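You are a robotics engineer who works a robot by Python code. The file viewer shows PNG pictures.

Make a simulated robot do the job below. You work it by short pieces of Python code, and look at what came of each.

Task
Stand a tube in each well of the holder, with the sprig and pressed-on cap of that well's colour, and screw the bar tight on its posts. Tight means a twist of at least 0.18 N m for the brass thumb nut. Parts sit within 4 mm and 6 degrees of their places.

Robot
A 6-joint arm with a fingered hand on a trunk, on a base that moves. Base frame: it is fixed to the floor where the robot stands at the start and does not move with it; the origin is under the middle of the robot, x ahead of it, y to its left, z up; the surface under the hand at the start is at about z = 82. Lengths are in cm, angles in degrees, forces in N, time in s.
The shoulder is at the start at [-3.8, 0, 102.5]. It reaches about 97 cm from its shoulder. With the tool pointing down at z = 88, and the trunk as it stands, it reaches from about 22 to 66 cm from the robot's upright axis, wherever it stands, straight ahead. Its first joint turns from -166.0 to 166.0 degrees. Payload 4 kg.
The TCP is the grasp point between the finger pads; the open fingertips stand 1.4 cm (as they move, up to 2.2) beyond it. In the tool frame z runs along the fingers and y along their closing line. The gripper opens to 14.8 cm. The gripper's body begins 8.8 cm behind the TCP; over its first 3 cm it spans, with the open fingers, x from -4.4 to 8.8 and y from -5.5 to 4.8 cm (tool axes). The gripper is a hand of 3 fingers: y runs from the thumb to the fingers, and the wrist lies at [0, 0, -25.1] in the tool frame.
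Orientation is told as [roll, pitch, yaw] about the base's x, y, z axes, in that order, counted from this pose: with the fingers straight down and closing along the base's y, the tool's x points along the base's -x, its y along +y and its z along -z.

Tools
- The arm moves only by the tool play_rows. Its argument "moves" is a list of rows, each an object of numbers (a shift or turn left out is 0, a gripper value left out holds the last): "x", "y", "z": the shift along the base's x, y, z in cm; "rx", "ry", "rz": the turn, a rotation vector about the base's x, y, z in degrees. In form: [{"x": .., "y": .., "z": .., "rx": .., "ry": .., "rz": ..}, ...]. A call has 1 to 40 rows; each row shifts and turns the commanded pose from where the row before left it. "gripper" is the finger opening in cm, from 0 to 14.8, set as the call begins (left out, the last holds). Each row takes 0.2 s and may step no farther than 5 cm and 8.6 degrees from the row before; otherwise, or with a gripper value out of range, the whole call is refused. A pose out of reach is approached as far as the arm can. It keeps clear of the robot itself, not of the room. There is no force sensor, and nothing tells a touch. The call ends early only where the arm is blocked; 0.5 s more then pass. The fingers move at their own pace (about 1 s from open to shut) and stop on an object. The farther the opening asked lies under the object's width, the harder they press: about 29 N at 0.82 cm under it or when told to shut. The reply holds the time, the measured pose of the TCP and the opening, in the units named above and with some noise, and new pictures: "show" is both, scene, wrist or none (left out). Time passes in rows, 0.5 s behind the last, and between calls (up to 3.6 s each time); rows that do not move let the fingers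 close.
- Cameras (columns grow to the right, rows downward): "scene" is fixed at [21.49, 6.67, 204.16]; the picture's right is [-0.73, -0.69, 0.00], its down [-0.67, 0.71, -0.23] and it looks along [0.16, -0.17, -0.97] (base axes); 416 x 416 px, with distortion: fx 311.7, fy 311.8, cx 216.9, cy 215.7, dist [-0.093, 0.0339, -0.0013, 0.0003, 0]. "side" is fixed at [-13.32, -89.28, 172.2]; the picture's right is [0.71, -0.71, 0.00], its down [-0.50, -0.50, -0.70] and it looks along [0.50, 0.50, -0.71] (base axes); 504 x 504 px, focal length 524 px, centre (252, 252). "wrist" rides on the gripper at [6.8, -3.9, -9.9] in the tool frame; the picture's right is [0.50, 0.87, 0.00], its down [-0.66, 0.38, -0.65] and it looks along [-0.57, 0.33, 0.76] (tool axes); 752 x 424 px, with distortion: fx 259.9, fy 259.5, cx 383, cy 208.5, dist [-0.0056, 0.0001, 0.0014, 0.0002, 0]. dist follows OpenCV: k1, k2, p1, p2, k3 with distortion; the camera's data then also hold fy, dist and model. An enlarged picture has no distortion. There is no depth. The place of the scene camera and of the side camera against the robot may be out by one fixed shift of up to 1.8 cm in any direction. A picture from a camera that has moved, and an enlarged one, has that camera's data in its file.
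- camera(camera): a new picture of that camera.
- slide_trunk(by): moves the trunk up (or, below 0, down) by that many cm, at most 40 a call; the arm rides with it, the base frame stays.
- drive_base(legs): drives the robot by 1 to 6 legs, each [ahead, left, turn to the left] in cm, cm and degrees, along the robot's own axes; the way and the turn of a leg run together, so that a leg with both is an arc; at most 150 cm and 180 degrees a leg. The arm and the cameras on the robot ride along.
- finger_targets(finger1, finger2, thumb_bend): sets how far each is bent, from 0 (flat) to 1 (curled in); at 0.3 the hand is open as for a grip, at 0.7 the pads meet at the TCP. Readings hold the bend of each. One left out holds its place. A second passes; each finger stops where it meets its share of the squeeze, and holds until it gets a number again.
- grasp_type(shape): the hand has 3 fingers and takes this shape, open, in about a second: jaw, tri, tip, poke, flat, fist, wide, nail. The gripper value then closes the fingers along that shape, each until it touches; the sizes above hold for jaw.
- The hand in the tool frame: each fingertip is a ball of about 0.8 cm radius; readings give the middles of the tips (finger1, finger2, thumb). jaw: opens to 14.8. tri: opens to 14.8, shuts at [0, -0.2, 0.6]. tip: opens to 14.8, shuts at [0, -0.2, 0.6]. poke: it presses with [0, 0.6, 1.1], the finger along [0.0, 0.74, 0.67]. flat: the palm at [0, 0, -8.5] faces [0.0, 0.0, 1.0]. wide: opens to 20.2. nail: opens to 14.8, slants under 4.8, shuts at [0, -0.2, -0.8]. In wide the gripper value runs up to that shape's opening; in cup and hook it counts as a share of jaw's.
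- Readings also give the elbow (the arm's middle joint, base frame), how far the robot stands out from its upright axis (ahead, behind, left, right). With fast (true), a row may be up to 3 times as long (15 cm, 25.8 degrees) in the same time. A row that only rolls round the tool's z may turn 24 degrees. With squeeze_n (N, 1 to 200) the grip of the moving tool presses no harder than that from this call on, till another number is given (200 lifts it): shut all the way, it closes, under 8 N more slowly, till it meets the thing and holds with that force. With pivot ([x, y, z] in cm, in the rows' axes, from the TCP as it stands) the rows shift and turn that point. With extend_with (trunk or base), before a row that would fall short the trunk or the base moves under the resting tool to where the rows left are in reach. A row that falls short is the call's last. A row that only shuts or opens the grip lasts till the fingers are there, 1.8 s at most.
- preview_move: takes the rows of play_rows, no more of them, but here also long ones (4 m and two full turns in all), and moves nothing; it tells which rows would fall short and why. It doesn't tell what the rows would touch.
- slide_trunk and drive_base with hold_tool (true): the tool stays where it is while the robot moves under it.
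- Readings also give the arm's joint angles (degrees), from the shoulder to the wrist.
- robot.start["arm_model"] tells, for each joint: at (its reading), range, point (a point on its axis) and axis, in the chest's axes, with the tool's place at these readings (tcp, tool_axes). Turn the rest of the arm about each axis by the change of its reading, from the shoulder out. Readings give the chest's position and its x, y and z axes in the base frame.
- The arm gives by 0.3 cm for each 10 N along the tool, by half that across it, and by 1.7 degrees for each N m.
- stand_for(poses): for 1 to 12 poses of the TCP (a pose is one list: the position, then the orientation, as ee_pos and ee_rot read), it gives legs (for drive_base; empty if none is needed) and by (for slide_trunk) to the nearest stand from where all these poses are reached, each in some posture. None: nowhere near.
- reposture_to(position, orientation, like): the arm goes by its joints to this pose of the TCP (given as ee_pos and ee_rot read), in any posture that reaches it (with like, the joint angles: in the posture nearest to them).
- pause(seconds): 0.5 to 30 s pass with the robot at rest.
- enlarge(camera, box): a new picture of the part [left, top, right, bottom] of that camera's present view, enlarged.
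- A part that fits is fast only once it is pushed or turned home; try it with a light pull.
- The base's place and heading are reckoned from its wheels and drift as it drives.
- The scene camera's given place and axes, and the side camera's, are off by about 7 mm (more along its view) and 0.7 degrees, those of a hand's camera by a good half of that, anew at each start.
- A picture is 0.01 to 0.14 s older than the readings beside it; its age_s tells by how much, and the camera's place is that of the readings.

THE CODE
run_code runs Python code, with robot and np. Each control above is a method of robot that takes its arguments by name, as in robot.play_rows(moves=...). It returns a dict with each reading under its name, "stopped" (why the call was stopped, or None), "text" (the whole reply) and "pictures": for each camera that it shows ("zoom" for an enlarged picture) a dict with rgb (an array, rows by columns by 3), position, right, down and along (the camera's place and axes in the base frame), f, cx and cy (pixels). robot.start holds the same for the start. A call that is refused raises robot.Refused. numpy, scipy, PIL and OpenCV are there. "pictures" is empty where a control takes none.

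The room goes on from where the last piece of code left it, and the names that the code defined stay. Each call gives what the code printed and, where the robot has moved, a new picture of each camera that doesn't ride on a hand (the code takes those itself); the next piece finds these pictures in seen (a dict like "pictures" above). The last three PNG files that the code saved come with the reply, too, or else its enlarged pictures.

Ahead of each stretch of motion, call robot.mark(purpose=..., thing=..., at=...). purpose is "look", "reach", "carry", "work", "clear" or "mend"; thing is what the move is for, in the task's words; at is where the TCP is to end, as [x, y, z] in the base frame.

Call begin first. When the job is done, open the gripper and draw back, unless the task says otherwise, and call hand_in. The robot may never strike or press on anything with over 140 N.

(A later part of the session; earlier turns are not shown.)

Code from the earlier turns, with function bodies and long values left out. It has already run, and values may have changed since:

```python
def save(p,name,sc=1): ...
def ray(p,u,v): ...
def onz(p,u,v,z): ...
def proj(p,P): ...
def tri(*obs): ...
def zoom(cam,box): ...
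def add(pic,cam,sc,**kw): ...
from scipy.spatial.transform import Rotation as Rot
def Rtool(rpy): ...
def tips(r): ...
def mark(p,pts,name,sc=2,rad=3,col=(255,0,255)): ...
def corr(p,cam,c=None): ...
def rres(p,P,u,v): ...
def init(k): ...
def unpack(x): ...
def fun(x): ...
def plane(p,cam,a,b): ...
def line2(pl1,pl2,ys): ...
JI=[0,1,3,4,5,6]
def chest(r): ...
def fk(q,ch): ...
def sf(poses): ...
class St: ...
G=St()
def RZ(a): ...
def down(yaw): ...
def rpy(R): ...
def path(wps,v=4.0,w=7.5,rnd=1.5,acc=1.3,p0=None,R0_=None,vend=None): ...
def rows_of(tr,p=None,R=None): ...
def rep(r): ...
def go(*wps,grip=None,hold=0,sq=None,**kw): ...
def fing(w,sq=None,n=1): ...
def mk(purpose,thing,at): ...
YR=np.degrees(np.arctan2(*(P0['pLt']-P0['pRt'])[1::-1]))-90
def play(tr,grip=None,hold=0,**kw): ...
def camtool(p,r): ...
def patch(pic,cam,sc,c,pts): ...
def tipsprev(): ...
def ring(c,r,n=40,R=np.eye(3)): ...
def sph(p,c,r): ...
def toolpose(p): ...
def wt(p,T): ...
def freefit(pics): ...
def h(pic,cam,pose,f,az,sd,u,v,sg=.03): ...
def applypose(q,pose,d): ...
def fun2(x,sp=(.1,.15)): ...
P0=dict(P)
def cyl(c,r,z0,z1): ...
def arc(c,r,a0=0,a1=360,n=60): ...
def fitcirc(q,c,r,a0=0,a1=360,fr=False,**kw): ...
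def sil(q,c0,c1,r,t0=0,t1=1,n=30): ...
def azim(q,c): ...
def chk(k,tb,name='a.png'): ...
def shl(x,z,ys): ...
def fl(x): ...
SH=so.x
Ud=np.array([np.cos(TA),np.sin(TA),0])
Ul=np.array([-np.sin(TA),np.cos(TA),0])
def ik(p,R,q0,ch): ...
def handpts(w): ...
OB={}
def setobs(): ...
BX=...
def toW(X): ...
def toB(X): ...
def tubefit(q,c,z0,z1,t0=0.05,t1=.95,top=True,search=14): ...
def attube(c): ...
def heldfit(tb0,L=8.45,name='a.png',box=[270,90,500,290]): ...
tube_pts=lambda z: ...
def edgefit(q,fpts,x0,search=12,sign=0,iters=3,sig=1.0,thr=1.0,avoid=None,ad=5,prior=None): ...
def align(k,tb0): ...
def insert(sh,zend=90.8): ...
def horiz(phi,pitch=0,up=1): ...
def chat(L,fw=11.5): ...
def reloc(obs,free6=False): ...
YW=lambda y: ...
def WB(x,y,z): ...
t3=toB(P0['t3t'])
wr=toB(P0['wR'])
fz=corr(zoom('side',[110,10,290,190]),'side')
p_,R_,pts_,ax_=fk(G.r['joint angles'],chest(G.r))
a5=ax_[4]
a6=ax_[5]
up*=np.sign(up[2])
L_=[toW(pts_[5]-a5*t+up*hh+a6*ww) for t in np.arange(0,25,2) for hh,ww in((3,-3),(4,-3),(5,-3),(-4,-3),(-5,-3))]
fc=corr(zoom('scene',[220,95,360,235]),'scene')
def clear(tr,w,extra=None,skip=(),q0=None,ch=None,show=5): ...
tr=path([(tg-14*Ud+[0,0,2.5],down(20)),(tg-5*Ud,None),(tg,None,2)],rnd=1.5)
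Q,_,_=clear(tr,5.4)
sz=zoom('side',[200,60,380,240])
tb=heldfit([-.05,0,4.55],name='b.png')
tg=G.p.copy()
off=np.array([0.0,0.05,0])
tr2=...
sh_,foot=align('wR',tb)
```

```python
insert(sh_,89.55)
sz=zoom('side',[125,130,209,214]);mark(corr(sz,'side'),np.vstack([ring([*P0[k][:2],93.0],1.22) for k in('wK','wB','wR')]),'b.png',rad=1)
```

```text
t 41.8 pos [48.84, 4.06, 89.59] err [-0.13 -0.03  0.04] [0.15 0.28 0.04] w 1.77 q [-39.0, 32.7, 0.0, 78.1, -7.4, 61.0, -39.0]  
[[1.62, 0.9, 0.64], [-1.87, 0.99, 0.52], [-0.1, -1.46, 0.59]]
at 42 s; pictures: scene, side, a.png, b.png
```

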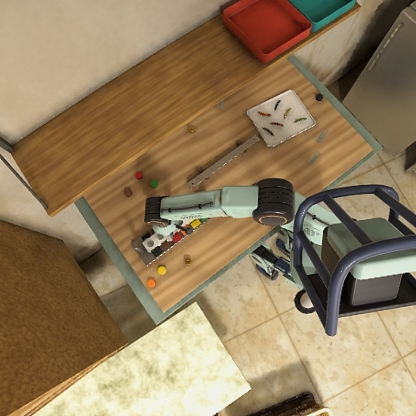

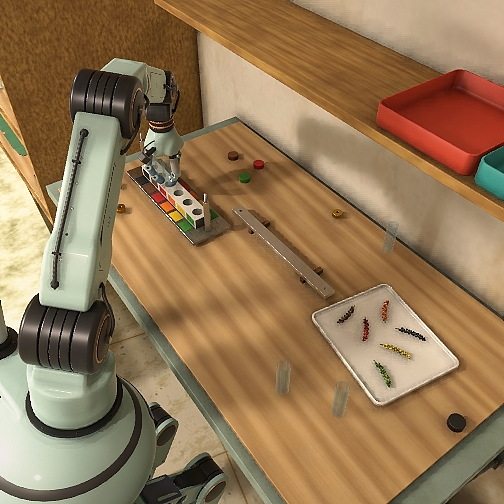

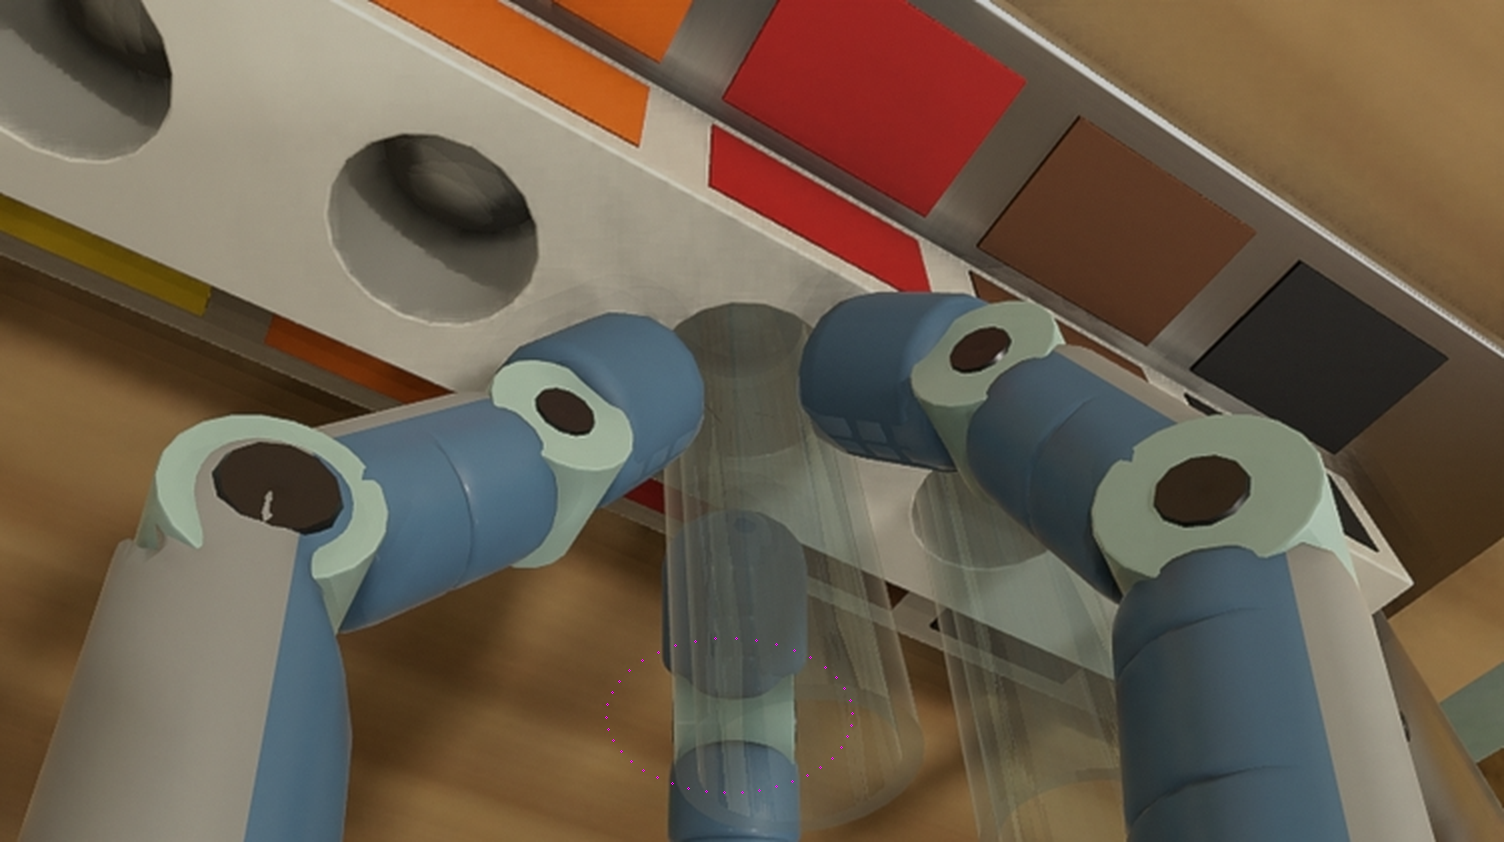

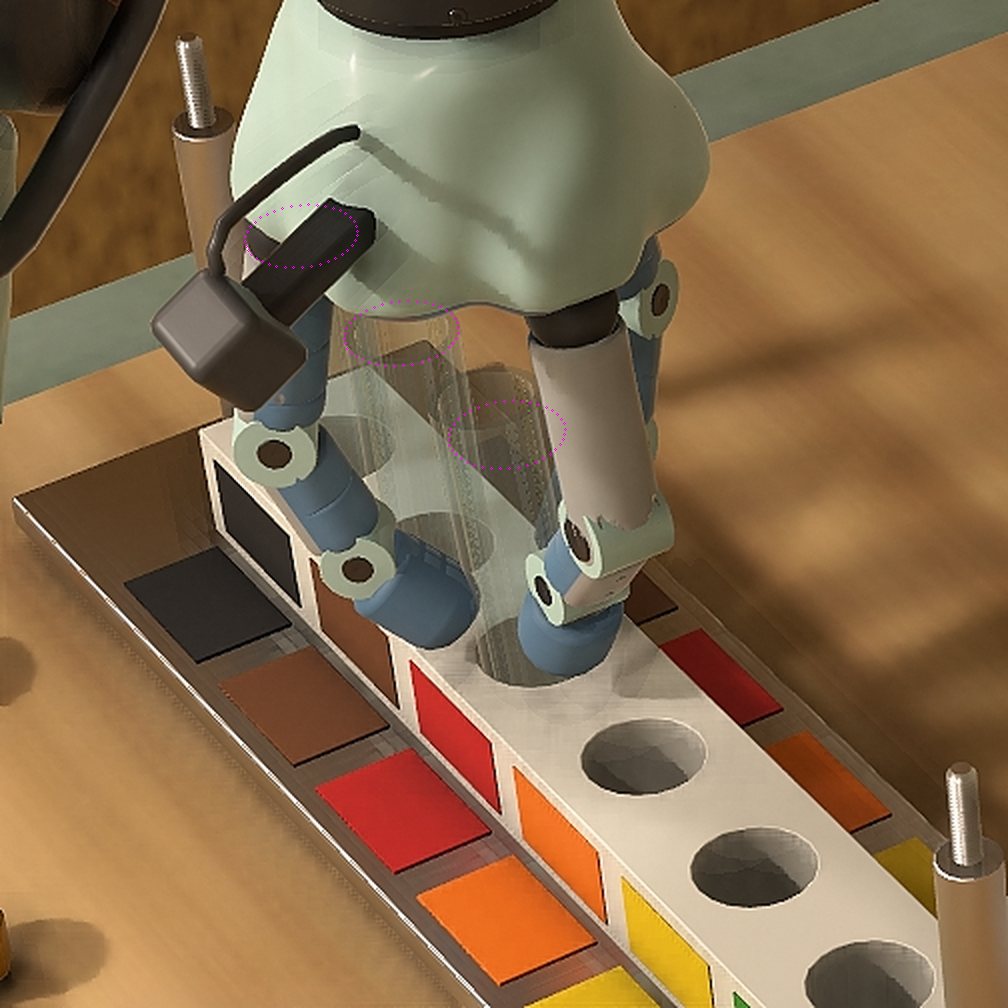

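```python
mk('clear','tube',(G.p[0],G.p[1],97))
fing(4.8)
wz=zoom('wrist',[270,90,500,290]);q=corr(wz,'wrist');a,B=toolpose(wz);mark(q,ring(toB([*P0['wR'][:2],93]),1.22),'a.png',rad=1)
sz=zoom('side',[125,130,209,214]);mark(corr(sz,'side'),np.vstack([ring([*P0[k][:2],93.0],1.22) for k in('wK','wB','wR')]),'b.png',rad=1)
```

```text
t 43.0 pos [48.85, 4.06, 89.61] err [-0.12 -0.03  0.06] [0.13 0.18 0.04] w 4.7 q [-39.0, 32.7, 0.0, 78.1, -7.4, 61.0, -38.9]
at 43 s; pictures: scene, side, a.png, b.png
```

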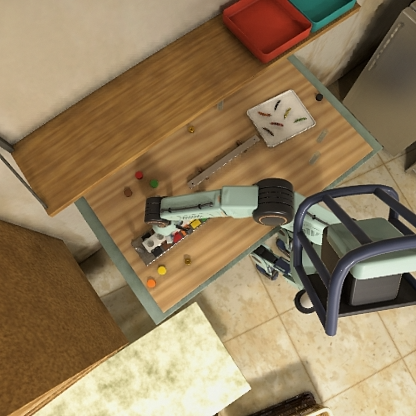

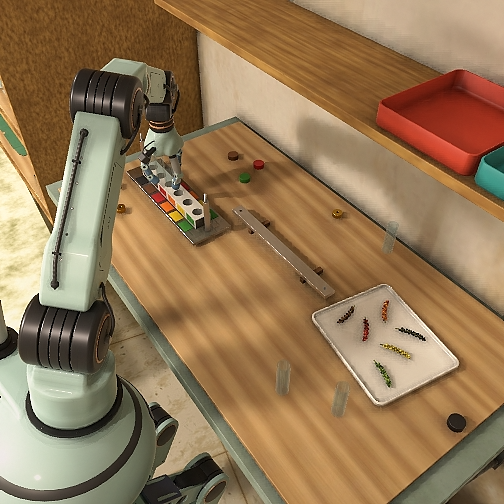

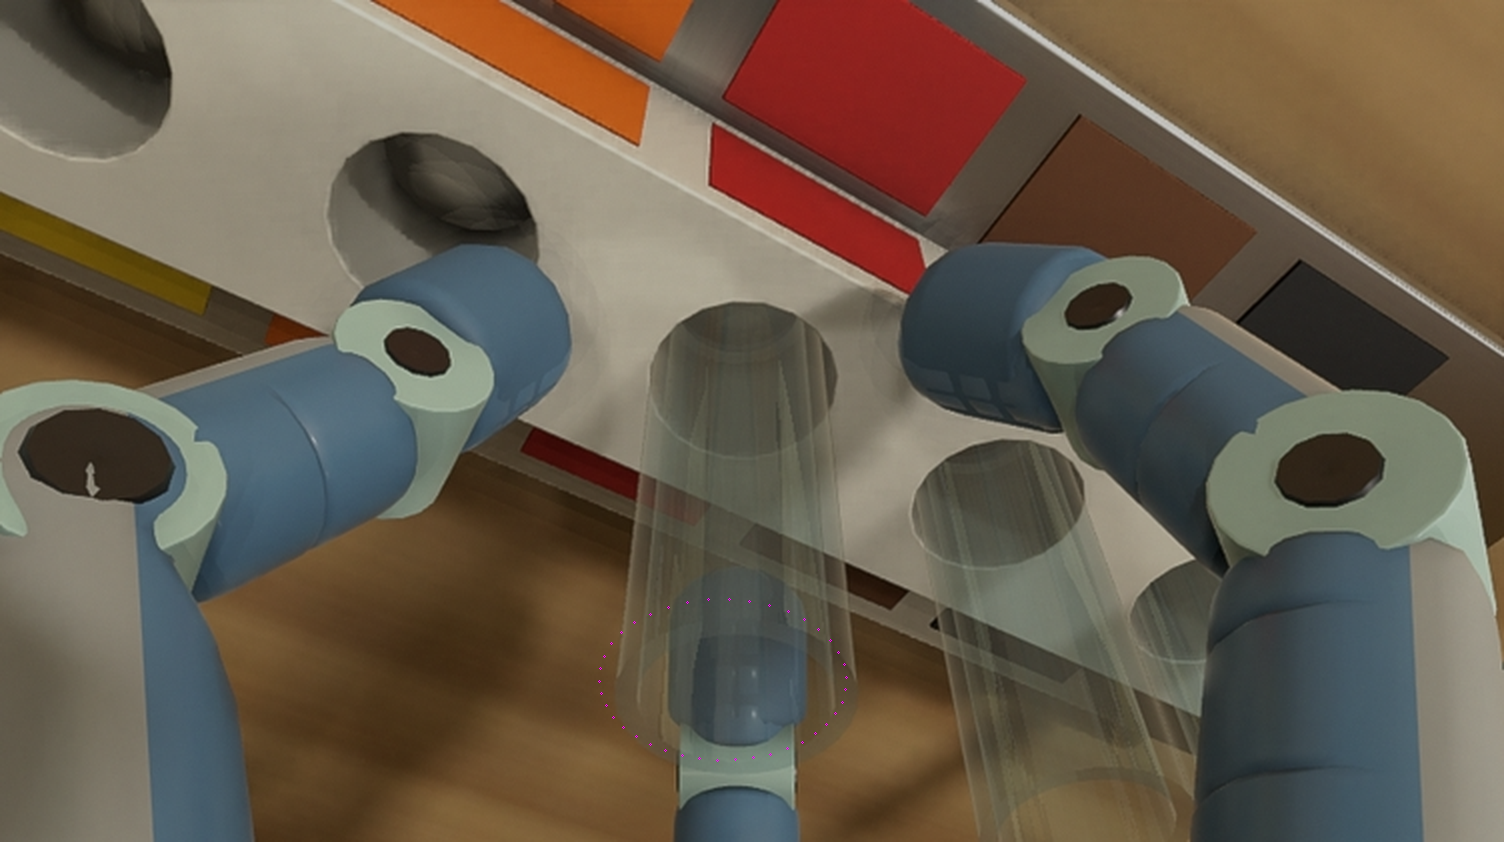

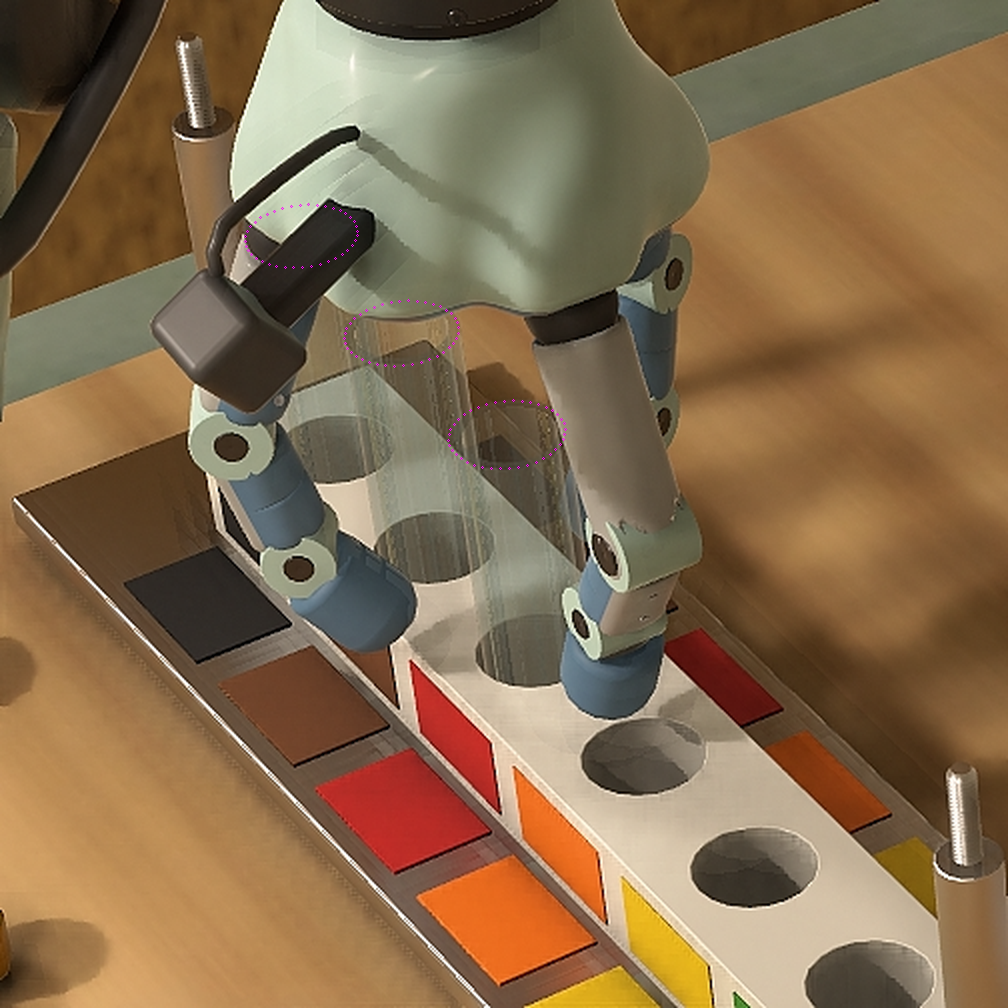

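```python
OB.pop('t3');OB['tR']=(*P0['wR'][:2],1.35,93.1)
t4=toB(P0['t4t']);sh0=fk(G.r['joint angles'],chest(G.r))[2][1];az4=np.degrees(np.arctan2(*(t4-sh0)[1::-1]));print(t4,az4)
def tilt(az,deg):
    "tool pointing down leans its tip toward azimuth az"
    return Rot.from_rotvec(np.radians(deg)*np.array([np.sin(np.radians(az)),-np.cos(np.radians(az)),0])).as_matrix()
print(tilt(0,10)@[0,0,-1])
u4=np.array([np.cos(np.radians(az4)),np.sin(np.radians(az4)),0])
for tl in(7,10,14):
    R4=tilt(az4,tl)@down(az4+30);tg=np.r_[t4[:2],88.0]-R4[:,2]*.6+[0,0,-.6];
    tr=path([(np.r_[G.p[:2],97.5],None),((49,-12,99),None),(tg-24*u4+8*Ul+[0,0,5],tilt(az4,20)@down(az4+30)),(tg-14*u4+[0,0,0.3],tilt(az4,20)@down(az4+30)),(tg-4*u4,R4),(tg,None,2)],rnd=1.5)
    print(tl);Q,_,_=clear(tr,5.4)
    tr2=path([(tg+[0,0,.6],None),(tg-12*u4+[0,0,1.5],tilt(az4,22)@down(az4+30)),(tg-19*u4+3*Ul+[0,0,4],None)],rnd=1,p0=tg,R0_=R4)
    _=clear(tr2,2.4,extra=tube_pts(4.8),skip=('t4',),q0=Q[-1])
```

```text
[ 71.84 -48.64  91.78] -13.387816145813115
[ 0.17  0.   -0.98]
7
22 rows; ikerr 0.00 far 69.8 qmin [ -40.    3.   43.  -12.   25. -124.] qmax [ 14.  50. 120.   5.  70. -39.] dq 16.0 [('studR', (0.51, 8)), ('shelf', (0.67, 19)), ('t4', (1.01, 20)), ('bar', (1.07, 15)), ('tR', (1.18, 1))]
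8 rows; ikerr 0.00 far 68.7 qmin [  10.    9.   49.    1.   24. -124.] qmax [  14.   47.  115.    5.   66. -117.] dq 17.4 [('shelf', (0.29, 1)), ('table', (0.43, 0)), ('bar', (2.56, 7)), ('nB', (11.44, 1)), ('t5', (18.86, 7))]
10
22 rows; ikerr 0.00 far 68.4 qmin [ -40.    3.   50.  -12.   25. -124.] qmax [ 14.  47. 120.   5.  70. -39.] dq 14.4 [('studR', (0.51, 8)), ('shelf', (0.76, 19)), ('t4', (1.01, 20)), ('bar', (1.05, 15)), ('tR', (1.18, 1))]
8 rows; ikerr 0.00 far 67.4 qmin [  10.    9.   55.    1.   24. -124.] qmax [  14.   44.  115.    5.   60. -117.] dq 15.2 [('shelf', (0.38, 1)), ('table', (0.46, 0)), ('bar', (2.54, 7)), ('nB', (11.46, 1)), ('t5', (18.84, 7))]
14
22 rows; ikerr 0.00 far 66.6 qmin [ -40.    3.   58.  -12.   25. -124.] qmax [ 14.  43. 120.   5.  70. -39.] dq 12.4 [('studR', (0.5, 8)), ('shelf', (0.97, 20)), ('t4', (1.02, 20)), ('bar', (1.03, 15)), ('tR', (1.18, 1))]
8 rows; ikerr 0.00 far 65.7 qmin [  10.    9.   62.    1.   24. -124.] qmax [  14.   41.  115.    5.   52. -117.] dq 12.8 [('table', (0.5, 0)), ('shelf', (0.65, 1)), ('bar', (2.51, 7)), ('nB', (11.49, 1)), ('t5', (18.81, 7))]
at 43 s; pictures: none, as the robot has not moved
```

```python
T4=lambda d:tilt(az4,d)@down(az4+30)
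R4=T4(9);tg=np.r_[t4[:2],87.25]-R4[:,2]*.6
tr=path([(np.r_[G.p[:2],98],None),((48,-12,101),None),(tg-24*u4+8*Ul+[0,0,6],T4(26)),(tg-15*u4+[0,0,1.2],T4(30)),(tg-8*u4+[0,0,.3],T4(27)),(tg-2.5*u4,T4(12),2.5),(tg,R4,1.5)],rnd=1.2)
Q,_,_=clear(tr,5.4);print(tg)
tr2=path([(tg+[0,0,.45]-.3*u4,None),(tg-7*u4+[0,0,1.0],T4(27)),(tg-13*u4+[0,0,1.6],T4(30)),(tg-19*u4+3*Ul+[0,0,4.5],T4(26))],rnd=.6,p0=tg,R0_=R4)
_=clear(tr2,2.4,extra=tube_pts(4.5),skip=('t4',),q0=Q[-1])
print(robot.preview_move(moves=rows_of(tr))['text'])
```

```text
24 rows; ikerr 0.00 far 68.8 qmin [ -40.   -0.   48.  -18.   11. -131.] qmax [ 14.  48. 124.  12.  71. -39.] dq 12.8 [('shelf', (0.92, 22)), ('t4', (1.01, 22)), ('bar', (1.17, 16)), ('tR', (1.18, 1)), ('block', (1.65, 0))]
[ 71.75 -48.62  87.84]
9 rows; ikerr 0.00 far 67.7 qmin [  10.    7.   54.    0.   14. -128.] qmax [  14.   45.  118.    9.   61. -116.] dq 15.4 [('table', (0.54, 0)), ('shelf', (0.64, 1)), ('bar', (2.51, 5)), ('nB', (11.37, 2)), ('t5', (18.38, 8))]
every row is in reach
fingertips at the last pose, as now bent (base frame): [[68.9, -47.9, 86.7], [74.1, -46.3, 87.4], [72.8, -51.7, 87.4]]
at 43 s; pictures: scene, side
```

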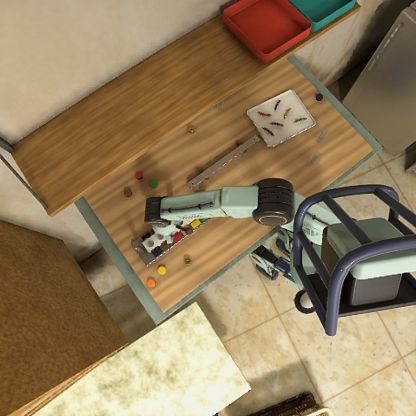

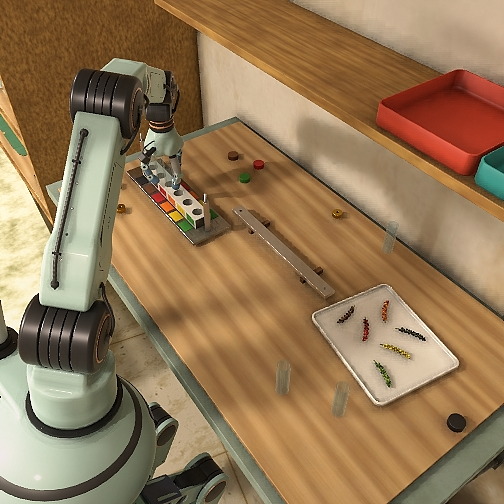

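```python
mk('reach','tube',tg);play(tr,grip=5.4)
x,a,B=attube(t4);print('offset to grip centre',x-(a+B@[-.1,.05,.6])[:2])
sz=zoom('side',[300,120,460,280]);save(sz,'b.png',2)
```

```text
t 48.2 pos [71.78, -48.67, 87.72] err [ 0.03 -0.05 -0.12] [0.29 0.18 0.02] w 5.37 q [14.0, 48.4, 0.0, 47.5, 3.0, 64.8, -121.0]  
tube [ 72.13 -48.91] 0.22 0.9 tool [ 71.81 -48.77  87.77] offset [ 0.31 -0.14]
offset to grip centre [ 0.14 -0.2 ]
at 48 s; pictures: scene, side, a.png, b.png
```

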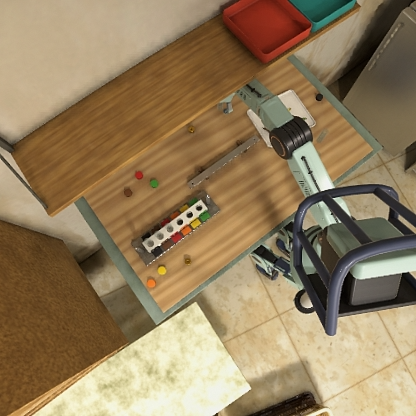

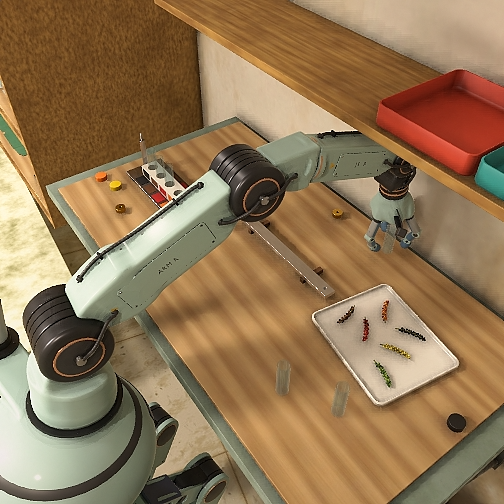

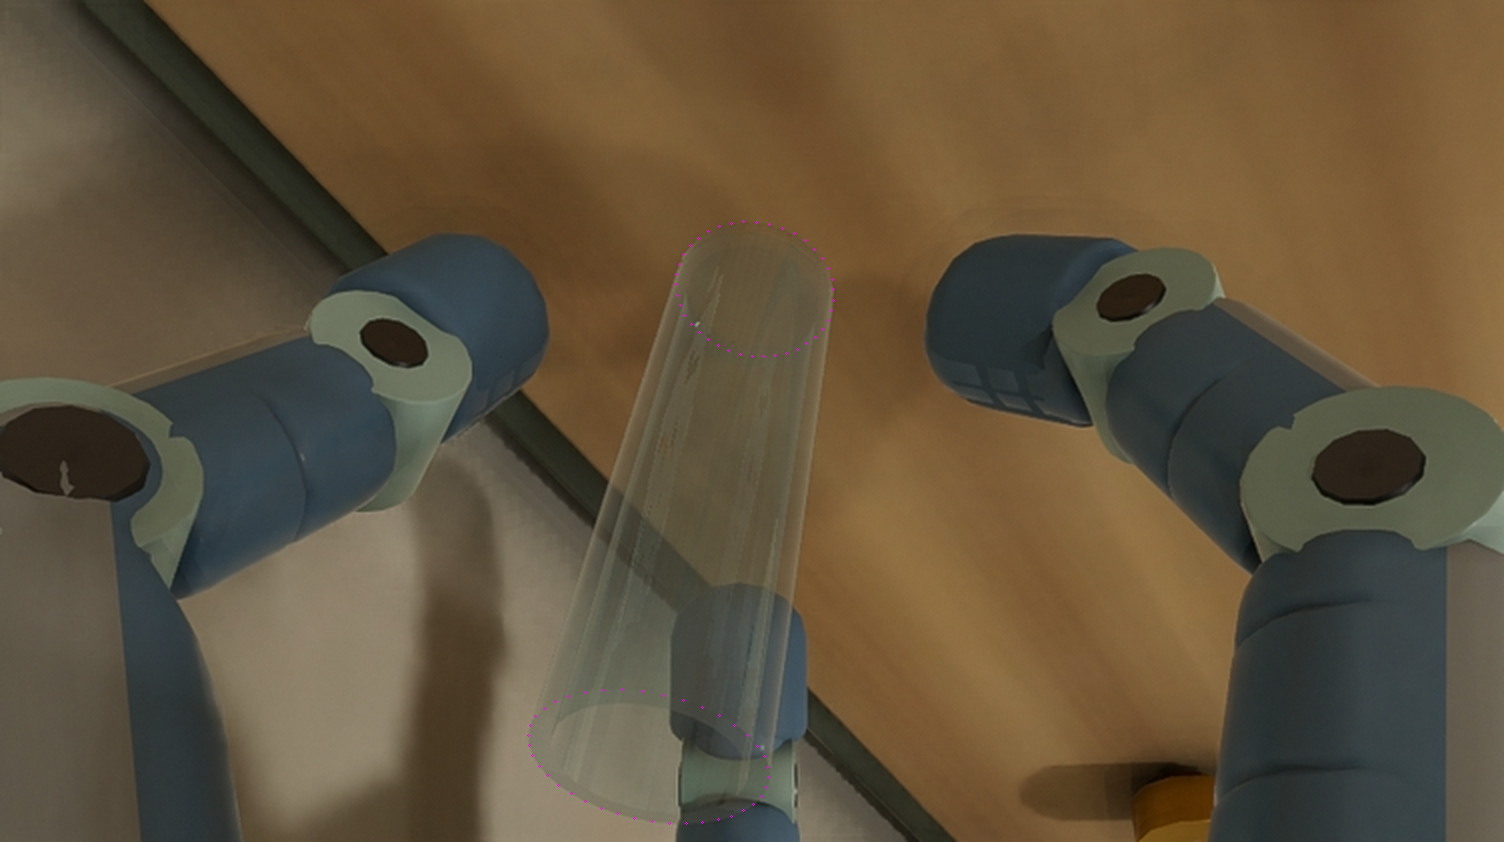

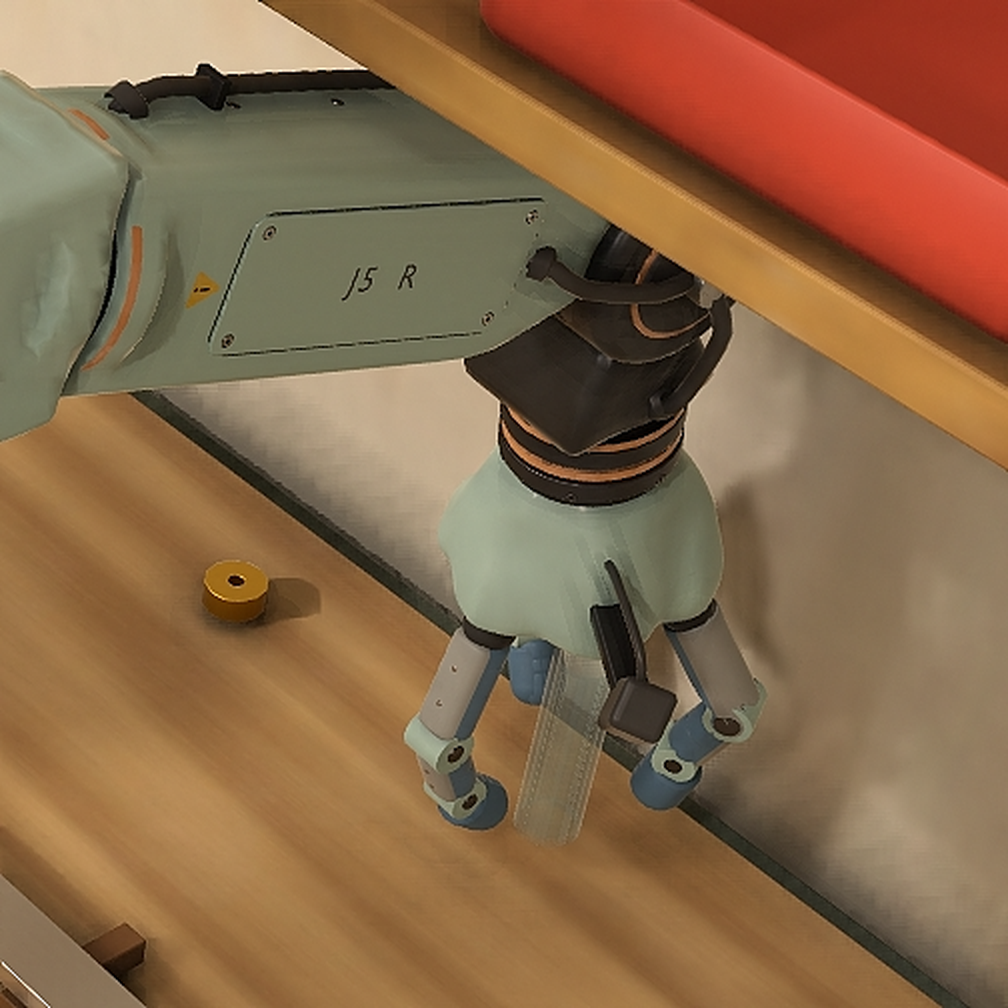

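```python
R4b=T4(6);pn=G.p+G.R[:,2]*.6+[.14,-.2,0]-R4b[:,2]*.6
tr=path([(pn,R4b)],v=1);_=clear(tr,4,skip=('t4',));print(robot.preview_move(moves=rows_of(tr))['text'])
play(tr)
fing(0,sq=7);print(G.r['fingertips'])
def heldfit2(c0,c1,name='a.png',box=[260,90,510,300],search=14):
    wz=zoom('wrist',box);q=corr(wz,'wrist');a,B=toolpose(wz)
    def f(x):
        p0=a+B@[x[0],x[1],c0[2]];p1=a+B@[x[2],x[3],c1[2]];ax=(p1-p0)/np.linalg.norm(p1-p0);d=q['position']-p0;d-=ax*(d@ax);d/=np.linalg.norm(d);e=np.cross(ax,d)
        def ar(c,a0,a1):
            t=np.radians(np.linspace(a0,a1,30))[:,None];g=lambda t:c+1.22*(np.cos(t)*d+np.sin(t)*e);return g(t),g(t+.01)
        A,B1=sil(q,p0,p1,1.22,.02,.98,30);A2,B2=ar(p0,-80,80);A3,B3=ar(p1,100,260)
        return np.vstack([A,A2,A3]),np.vstack([B1,B2,B3])
    x,e,fr,E=edgefit(q,f,[*c0[:2],*c1[:2]],search=search,thr=.3);c0=np.r_[x[:2],c0[2]];c1=np.r_[x[2:],c1[2]];ax=(c1-c0)/np.linalg.norm(c1-c0)
    print('foot',c0,'top',c1,round(e,2),round(fr,2),'axis in base',B@ax);mark(q,f(x)[0],name,rad=1);return c0,c1
a,B=toolpose(zoom('wrist',[260,90,510,300]))
c0,c1=heldfit2(B.T@(np.r_[x,83.55]-a),B.T@(np.r_[x,91.78]-a))
```

```text
1 rows; ikerr 0.00 far 70.3 qmin [  14.   52.   39.    3.   72. -121.] qmax [  14.   52.   39.    3.   72. -121.] dq 0 [('shelf', (2.28, 0)), ('table', (2.74, 0)), ('nB', (11.81, 0)), ('bar', (13.67, 0)), ('t5', (20.91, 0))]
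every row is in reach
fingertips at the last pose, as now bent (base frame): [[68.7, -48.1, 86.8], [74.5, -46.2, 87.4], [73.0, -52.2, 87.4]]
t 48.8 pos [72.02, -48.83, 87.78] err [ 0.1  -0.   -0.07] [-0.12 -0.25 -0.07] w 5.37 q [14.0, 52.3, 0.0, 39.2, 2.7, 71.9, -120.8]  
t 50.5 pos [72.04, -48.82, 87.78] err [ 0.12  0.01 -0.07] [-0.12 -0.25 -0.07] w 1.79 q [14.0, 52.3, 0.0, 39.2, 2.7, 71.8, -120.8]  
[[1.55, 0.94, 0.61], [-1.83, 1.04, 0.72], [0.0, -1.65, 0.63]]
foot [0.23 0.36 4.35] top [-0.59  0.06 -3.83] 0.29 0.67 axis in base [0.   0.02 1.  ]
at 50 s; pictures: scene, side, a.png
```

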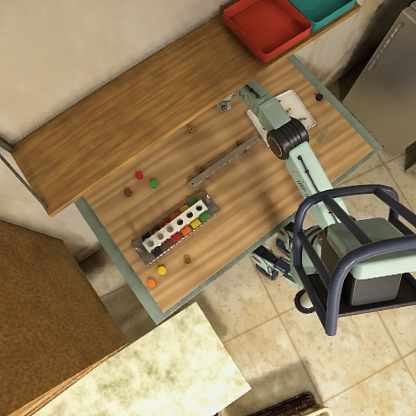

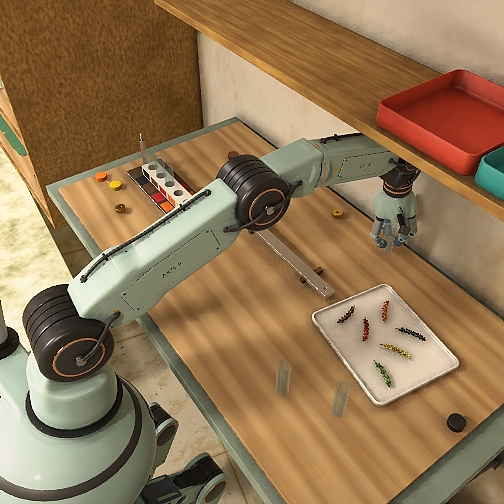

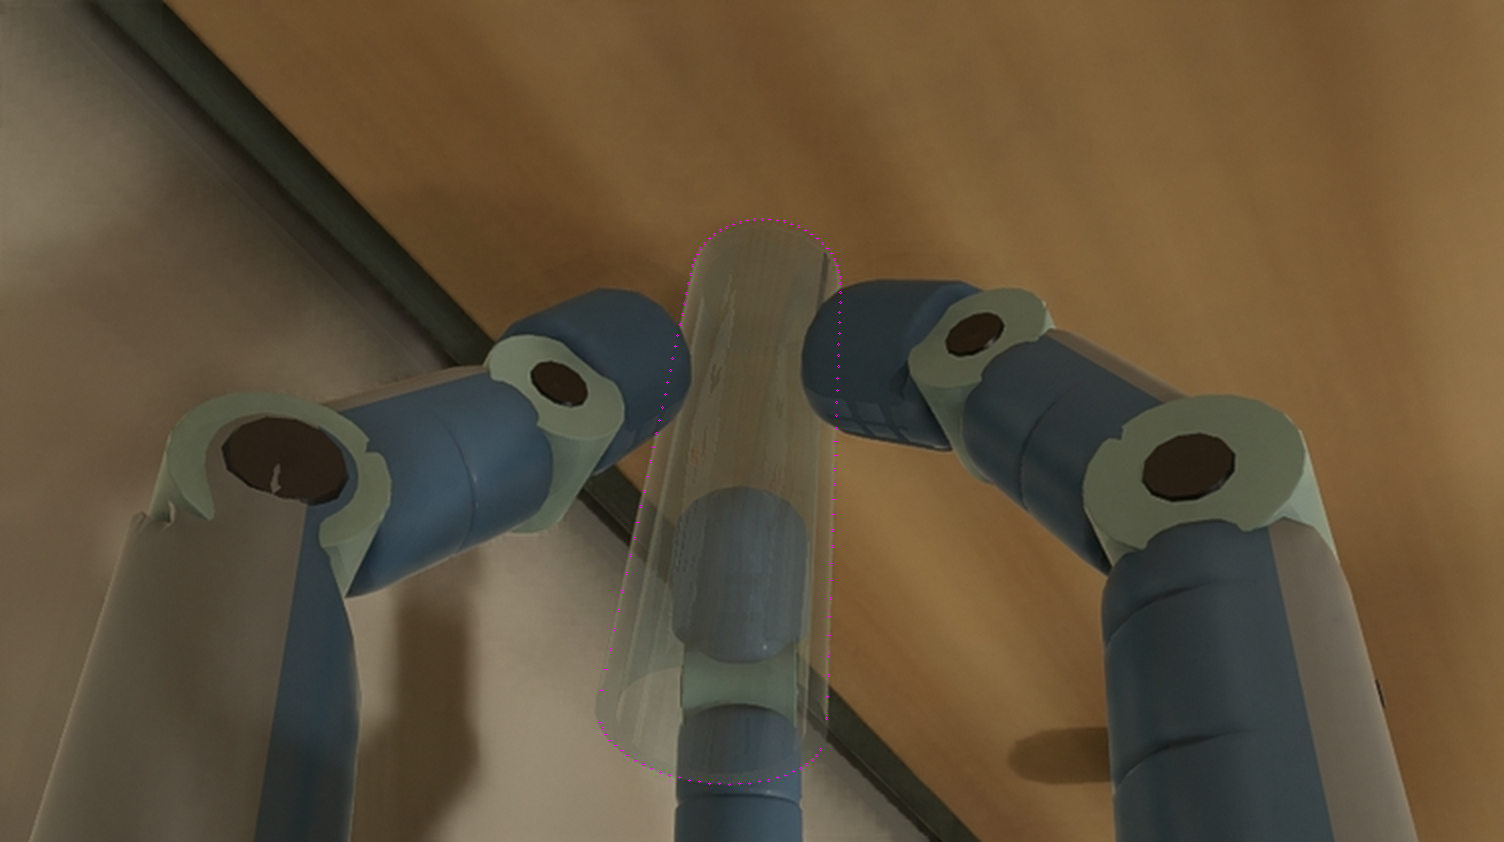

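```python
def upright(axis,yaw):
    R=down(yaw);v=R@axis;v/=np.linalg.norm(v);c=np.cross(v,[0,0,1]);s_=np.linalg.norm(c)
    return (Rot.from_rotvec(c/s_*np.arcsin(s_)).as_matrix() if s_>1e-9 else np.eye(3))@R
wo=toB(P0['wO']);Ro=upright(c1-c0,YW(YR));tg=G.p.copy();ho=wo+[0.08,0.1,1.0]-Ro@c0
tr2=path([(tg+[0,0,.5]-.3*u4,None),(tg-7*u4+[0,0,1.0],T4(25)),(tg-13*u4+[0,0,1.8],T4(28)),(tg-19*u4+5*Ul+[0,0,5.5],T4(24)),(ho+3*Ud-21*Ul+[0,0,8.5],Ro),(ho+2*Ud-10*Ul+[0,0,9.5],None),(ho-1*Ul+[0,0,4],None,2.5),(ho,None,1.2)],rnd=.7)
ex=np.array([[*(c0+(c1-c0)*t),1.25] for t in np.linspace(.125,.85,6)])
_=clear(tr2,2.4,extra=ex,skip=('t4',),show=8)
```

```text
24 rows; ikerr 0.00 far 69.1 qmin [ -39.    2.   47.  -15.   18. -127.] qmax [ 14.  48. 115.   8.  67. -35.] dq 17.8 [('table', (0.45, 0)), ('shelf', (0.53, 1)), ('block', (0.76, 23)), ('tR', (1.64, 23)), ('studR', (2.19, 14)), ('bar', (3.08, 5)), ('base', (3.56, 23)), ('postR', (3.89, 14))]
at 50 s; pictures: none, as the robot has not moved
```

```python
mk('carry','tube',(wo[0],wo[1],89.4));play(tr2)
def align2(k,c0,c1):
    wz=zoom('wrist',[270,115,500,300]);q=corr(wz,'wrist');a,B=toolpose(wz)
    wc=toB(P0[k]);w,e,fr=fitcirc(q,wc,1.31,search=16)
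    def f(x):
        p0=a+B@[x[0],x[1],c0[2]];p1=a+B@[x[2],x[3],c1[2]];ax=(p1-p0)/np.linalg.norm(p1-p0);d=q['position']-p0;d-=ax*(d@ax);d/=np.linalg.norm(d);e=np.cross(ax,d)
        def ar(c,a0,a1):
            t=np.radians(np.linspace(a0,a1,30))[:,None];g=lambda t:c+1.22*(np.cos(t)*d+np.sin(t)*e);return g(t),g(t+.01)
        A,B1=sil(q,p0,p1,1.22,.02,.98,30);A2,B2=ar(p0,-80,80);A3,B3=ar(p1,100,260)
        return np.vstack([A,A2,A3]),np.vstack([B1,B2,B3])
    x,e2,fr2,E=edgefit(q,f,[*c0[:2],*c1[:2]],search=8,thr=.3,avoid=proj(q,ring([*w,wc[2]],1.31,400)),ad=3)
    c0=np.r_[x[:2],c0[2]];c1=np.r_[x[2:],c1[2]];foot=a+B@c0
    print('well',w,e,fr,'tube',c0,c1,round(e2,2),round(fr2,2),'foot',foot,'axis',B@(c1-c0)/8.2,'shift',w-foot[:2])
    mark(q,np.vstack([f(x)[0],ring([*w,wc[2]],1.31)]),'a.png',rad=1);return w-foot[:2],c0,c1
sh_,d0,d1=align2('wO',c0,c1)
sz=zoom('side',[135,135,219,219]);save(sz,'b.png',2)
```

```text
t 55.7 pos [48.27, -0.69, 92.59] err [ 0.29  0.   -0.11] [-0.16  0.17  0.01] w 1.91 q [-38.6, 24.2, 0.0, 87.8, -14.5, 58.1, -35.4]  
well [48.15 -0.61] 0.28 0.93 tube [0.15 0.37 4.35] [-0.67  0.11 -3.83] 0.5 0.52 foot [48.47 -0.68 88.23] axis [0.01 0.01 1.  ] shift [-0.32  0.07]
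at 56 s; pictures: scene, side, a.png, b.png
```

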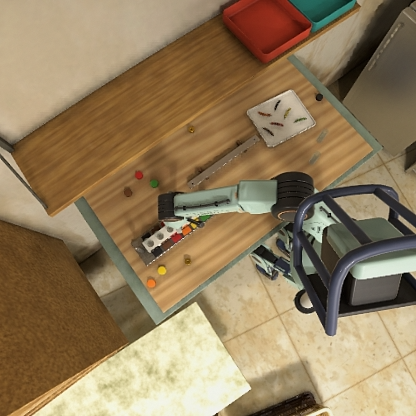

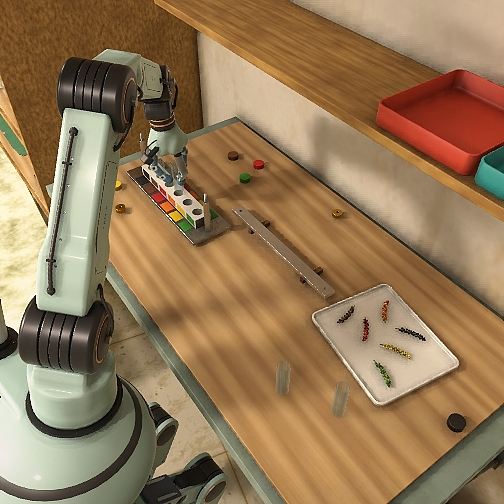

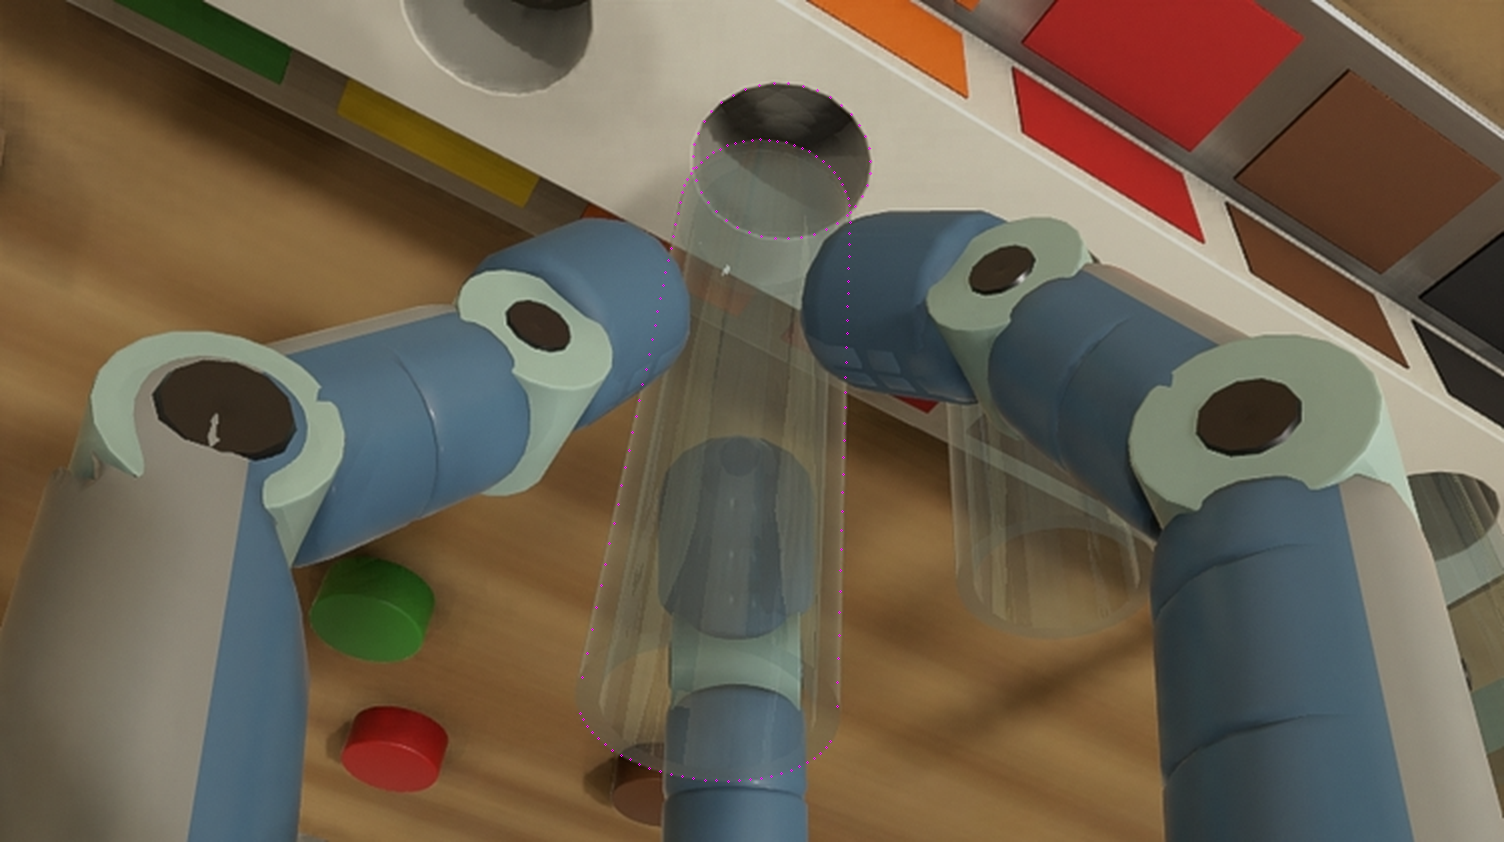

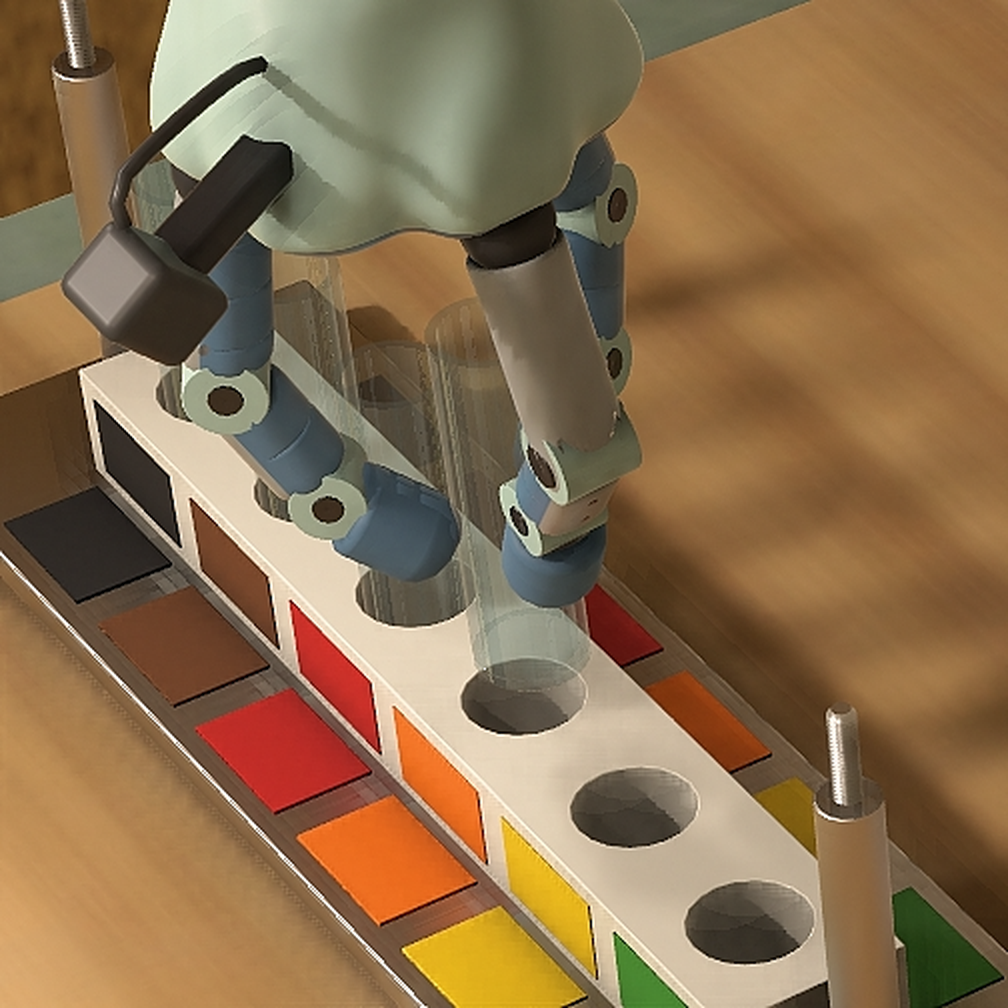

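```python
go((G.p+[sh_[0],sh_[1],-.4],None),v=.5)
sh_,d0,d1=align2('wO',d0,d1)
```

```text
t 56.4 pos [48.0, -0.57, 92.33] err [0.33 0.06 0.03] [0.15 0.22 0.04] w 1.91 q [-38.9, 24.1, 0.0, 88.7, -14.6, 57.4, -35.0]  
well [48.21 -0.4 ] 0.22 0.88 tube [0.15 0.37 4.35] [-0.66  0.11 -3.83] 0.54 0.49 foot [48.12 -0.38 88.02] axis [0. 0. 1.] shift [ 0.09 -0.02]
at 56 s; pictures: scene, side, a.png
```

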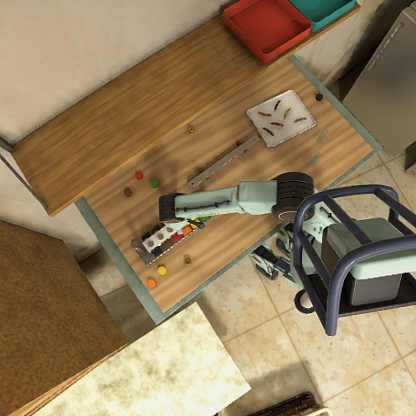

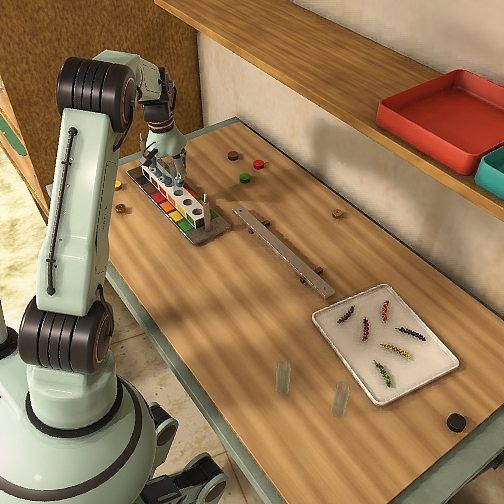

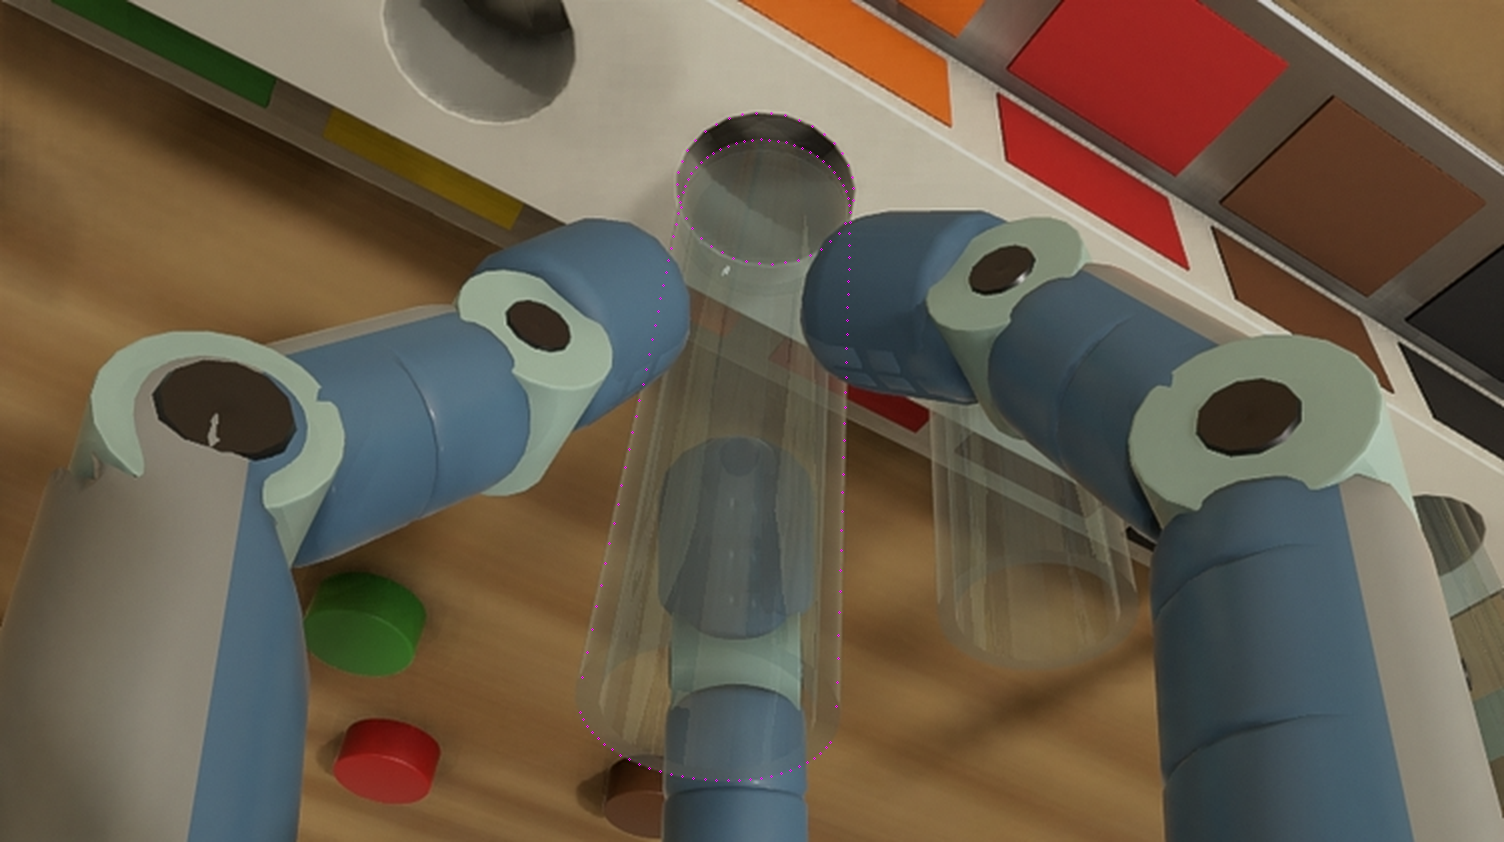

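```python
def insert(sh,zend):
    p=G.p+[sh[0],sh[1],0]
    go((p+[0,0,-.25],None,.5),(p+[0,0,-1.2],None,.5),(np.r_[p[:2],zend],None,.9),v=.9,rnd=0)
    wz=zoom('wrist',[270,115,500,300]);q=corr(wz,'wrist');a,B=toolpose(wz);print(G.r['fingertips'])
    mark(q,ring(a+B@d1,1.22),'a.png',rad=1)
insert([.06,-.01],89.4)
```

```text
t 57.9 pos [47.85, -0.77, 89.28] err [ 0.12 -0.13 -0.12] [0.15 0.22 0.04] w 1.87 q [-38.4, 25.9, 0.0, 91.0, -15.2, 53.3, -34.3]  
[[1.51, 0.86, 0.54], [-1.84, 1.06, 0.59], [-0.04, -1.49, 0.67]]
at 58 s; pictures: scene, side, a.png
```

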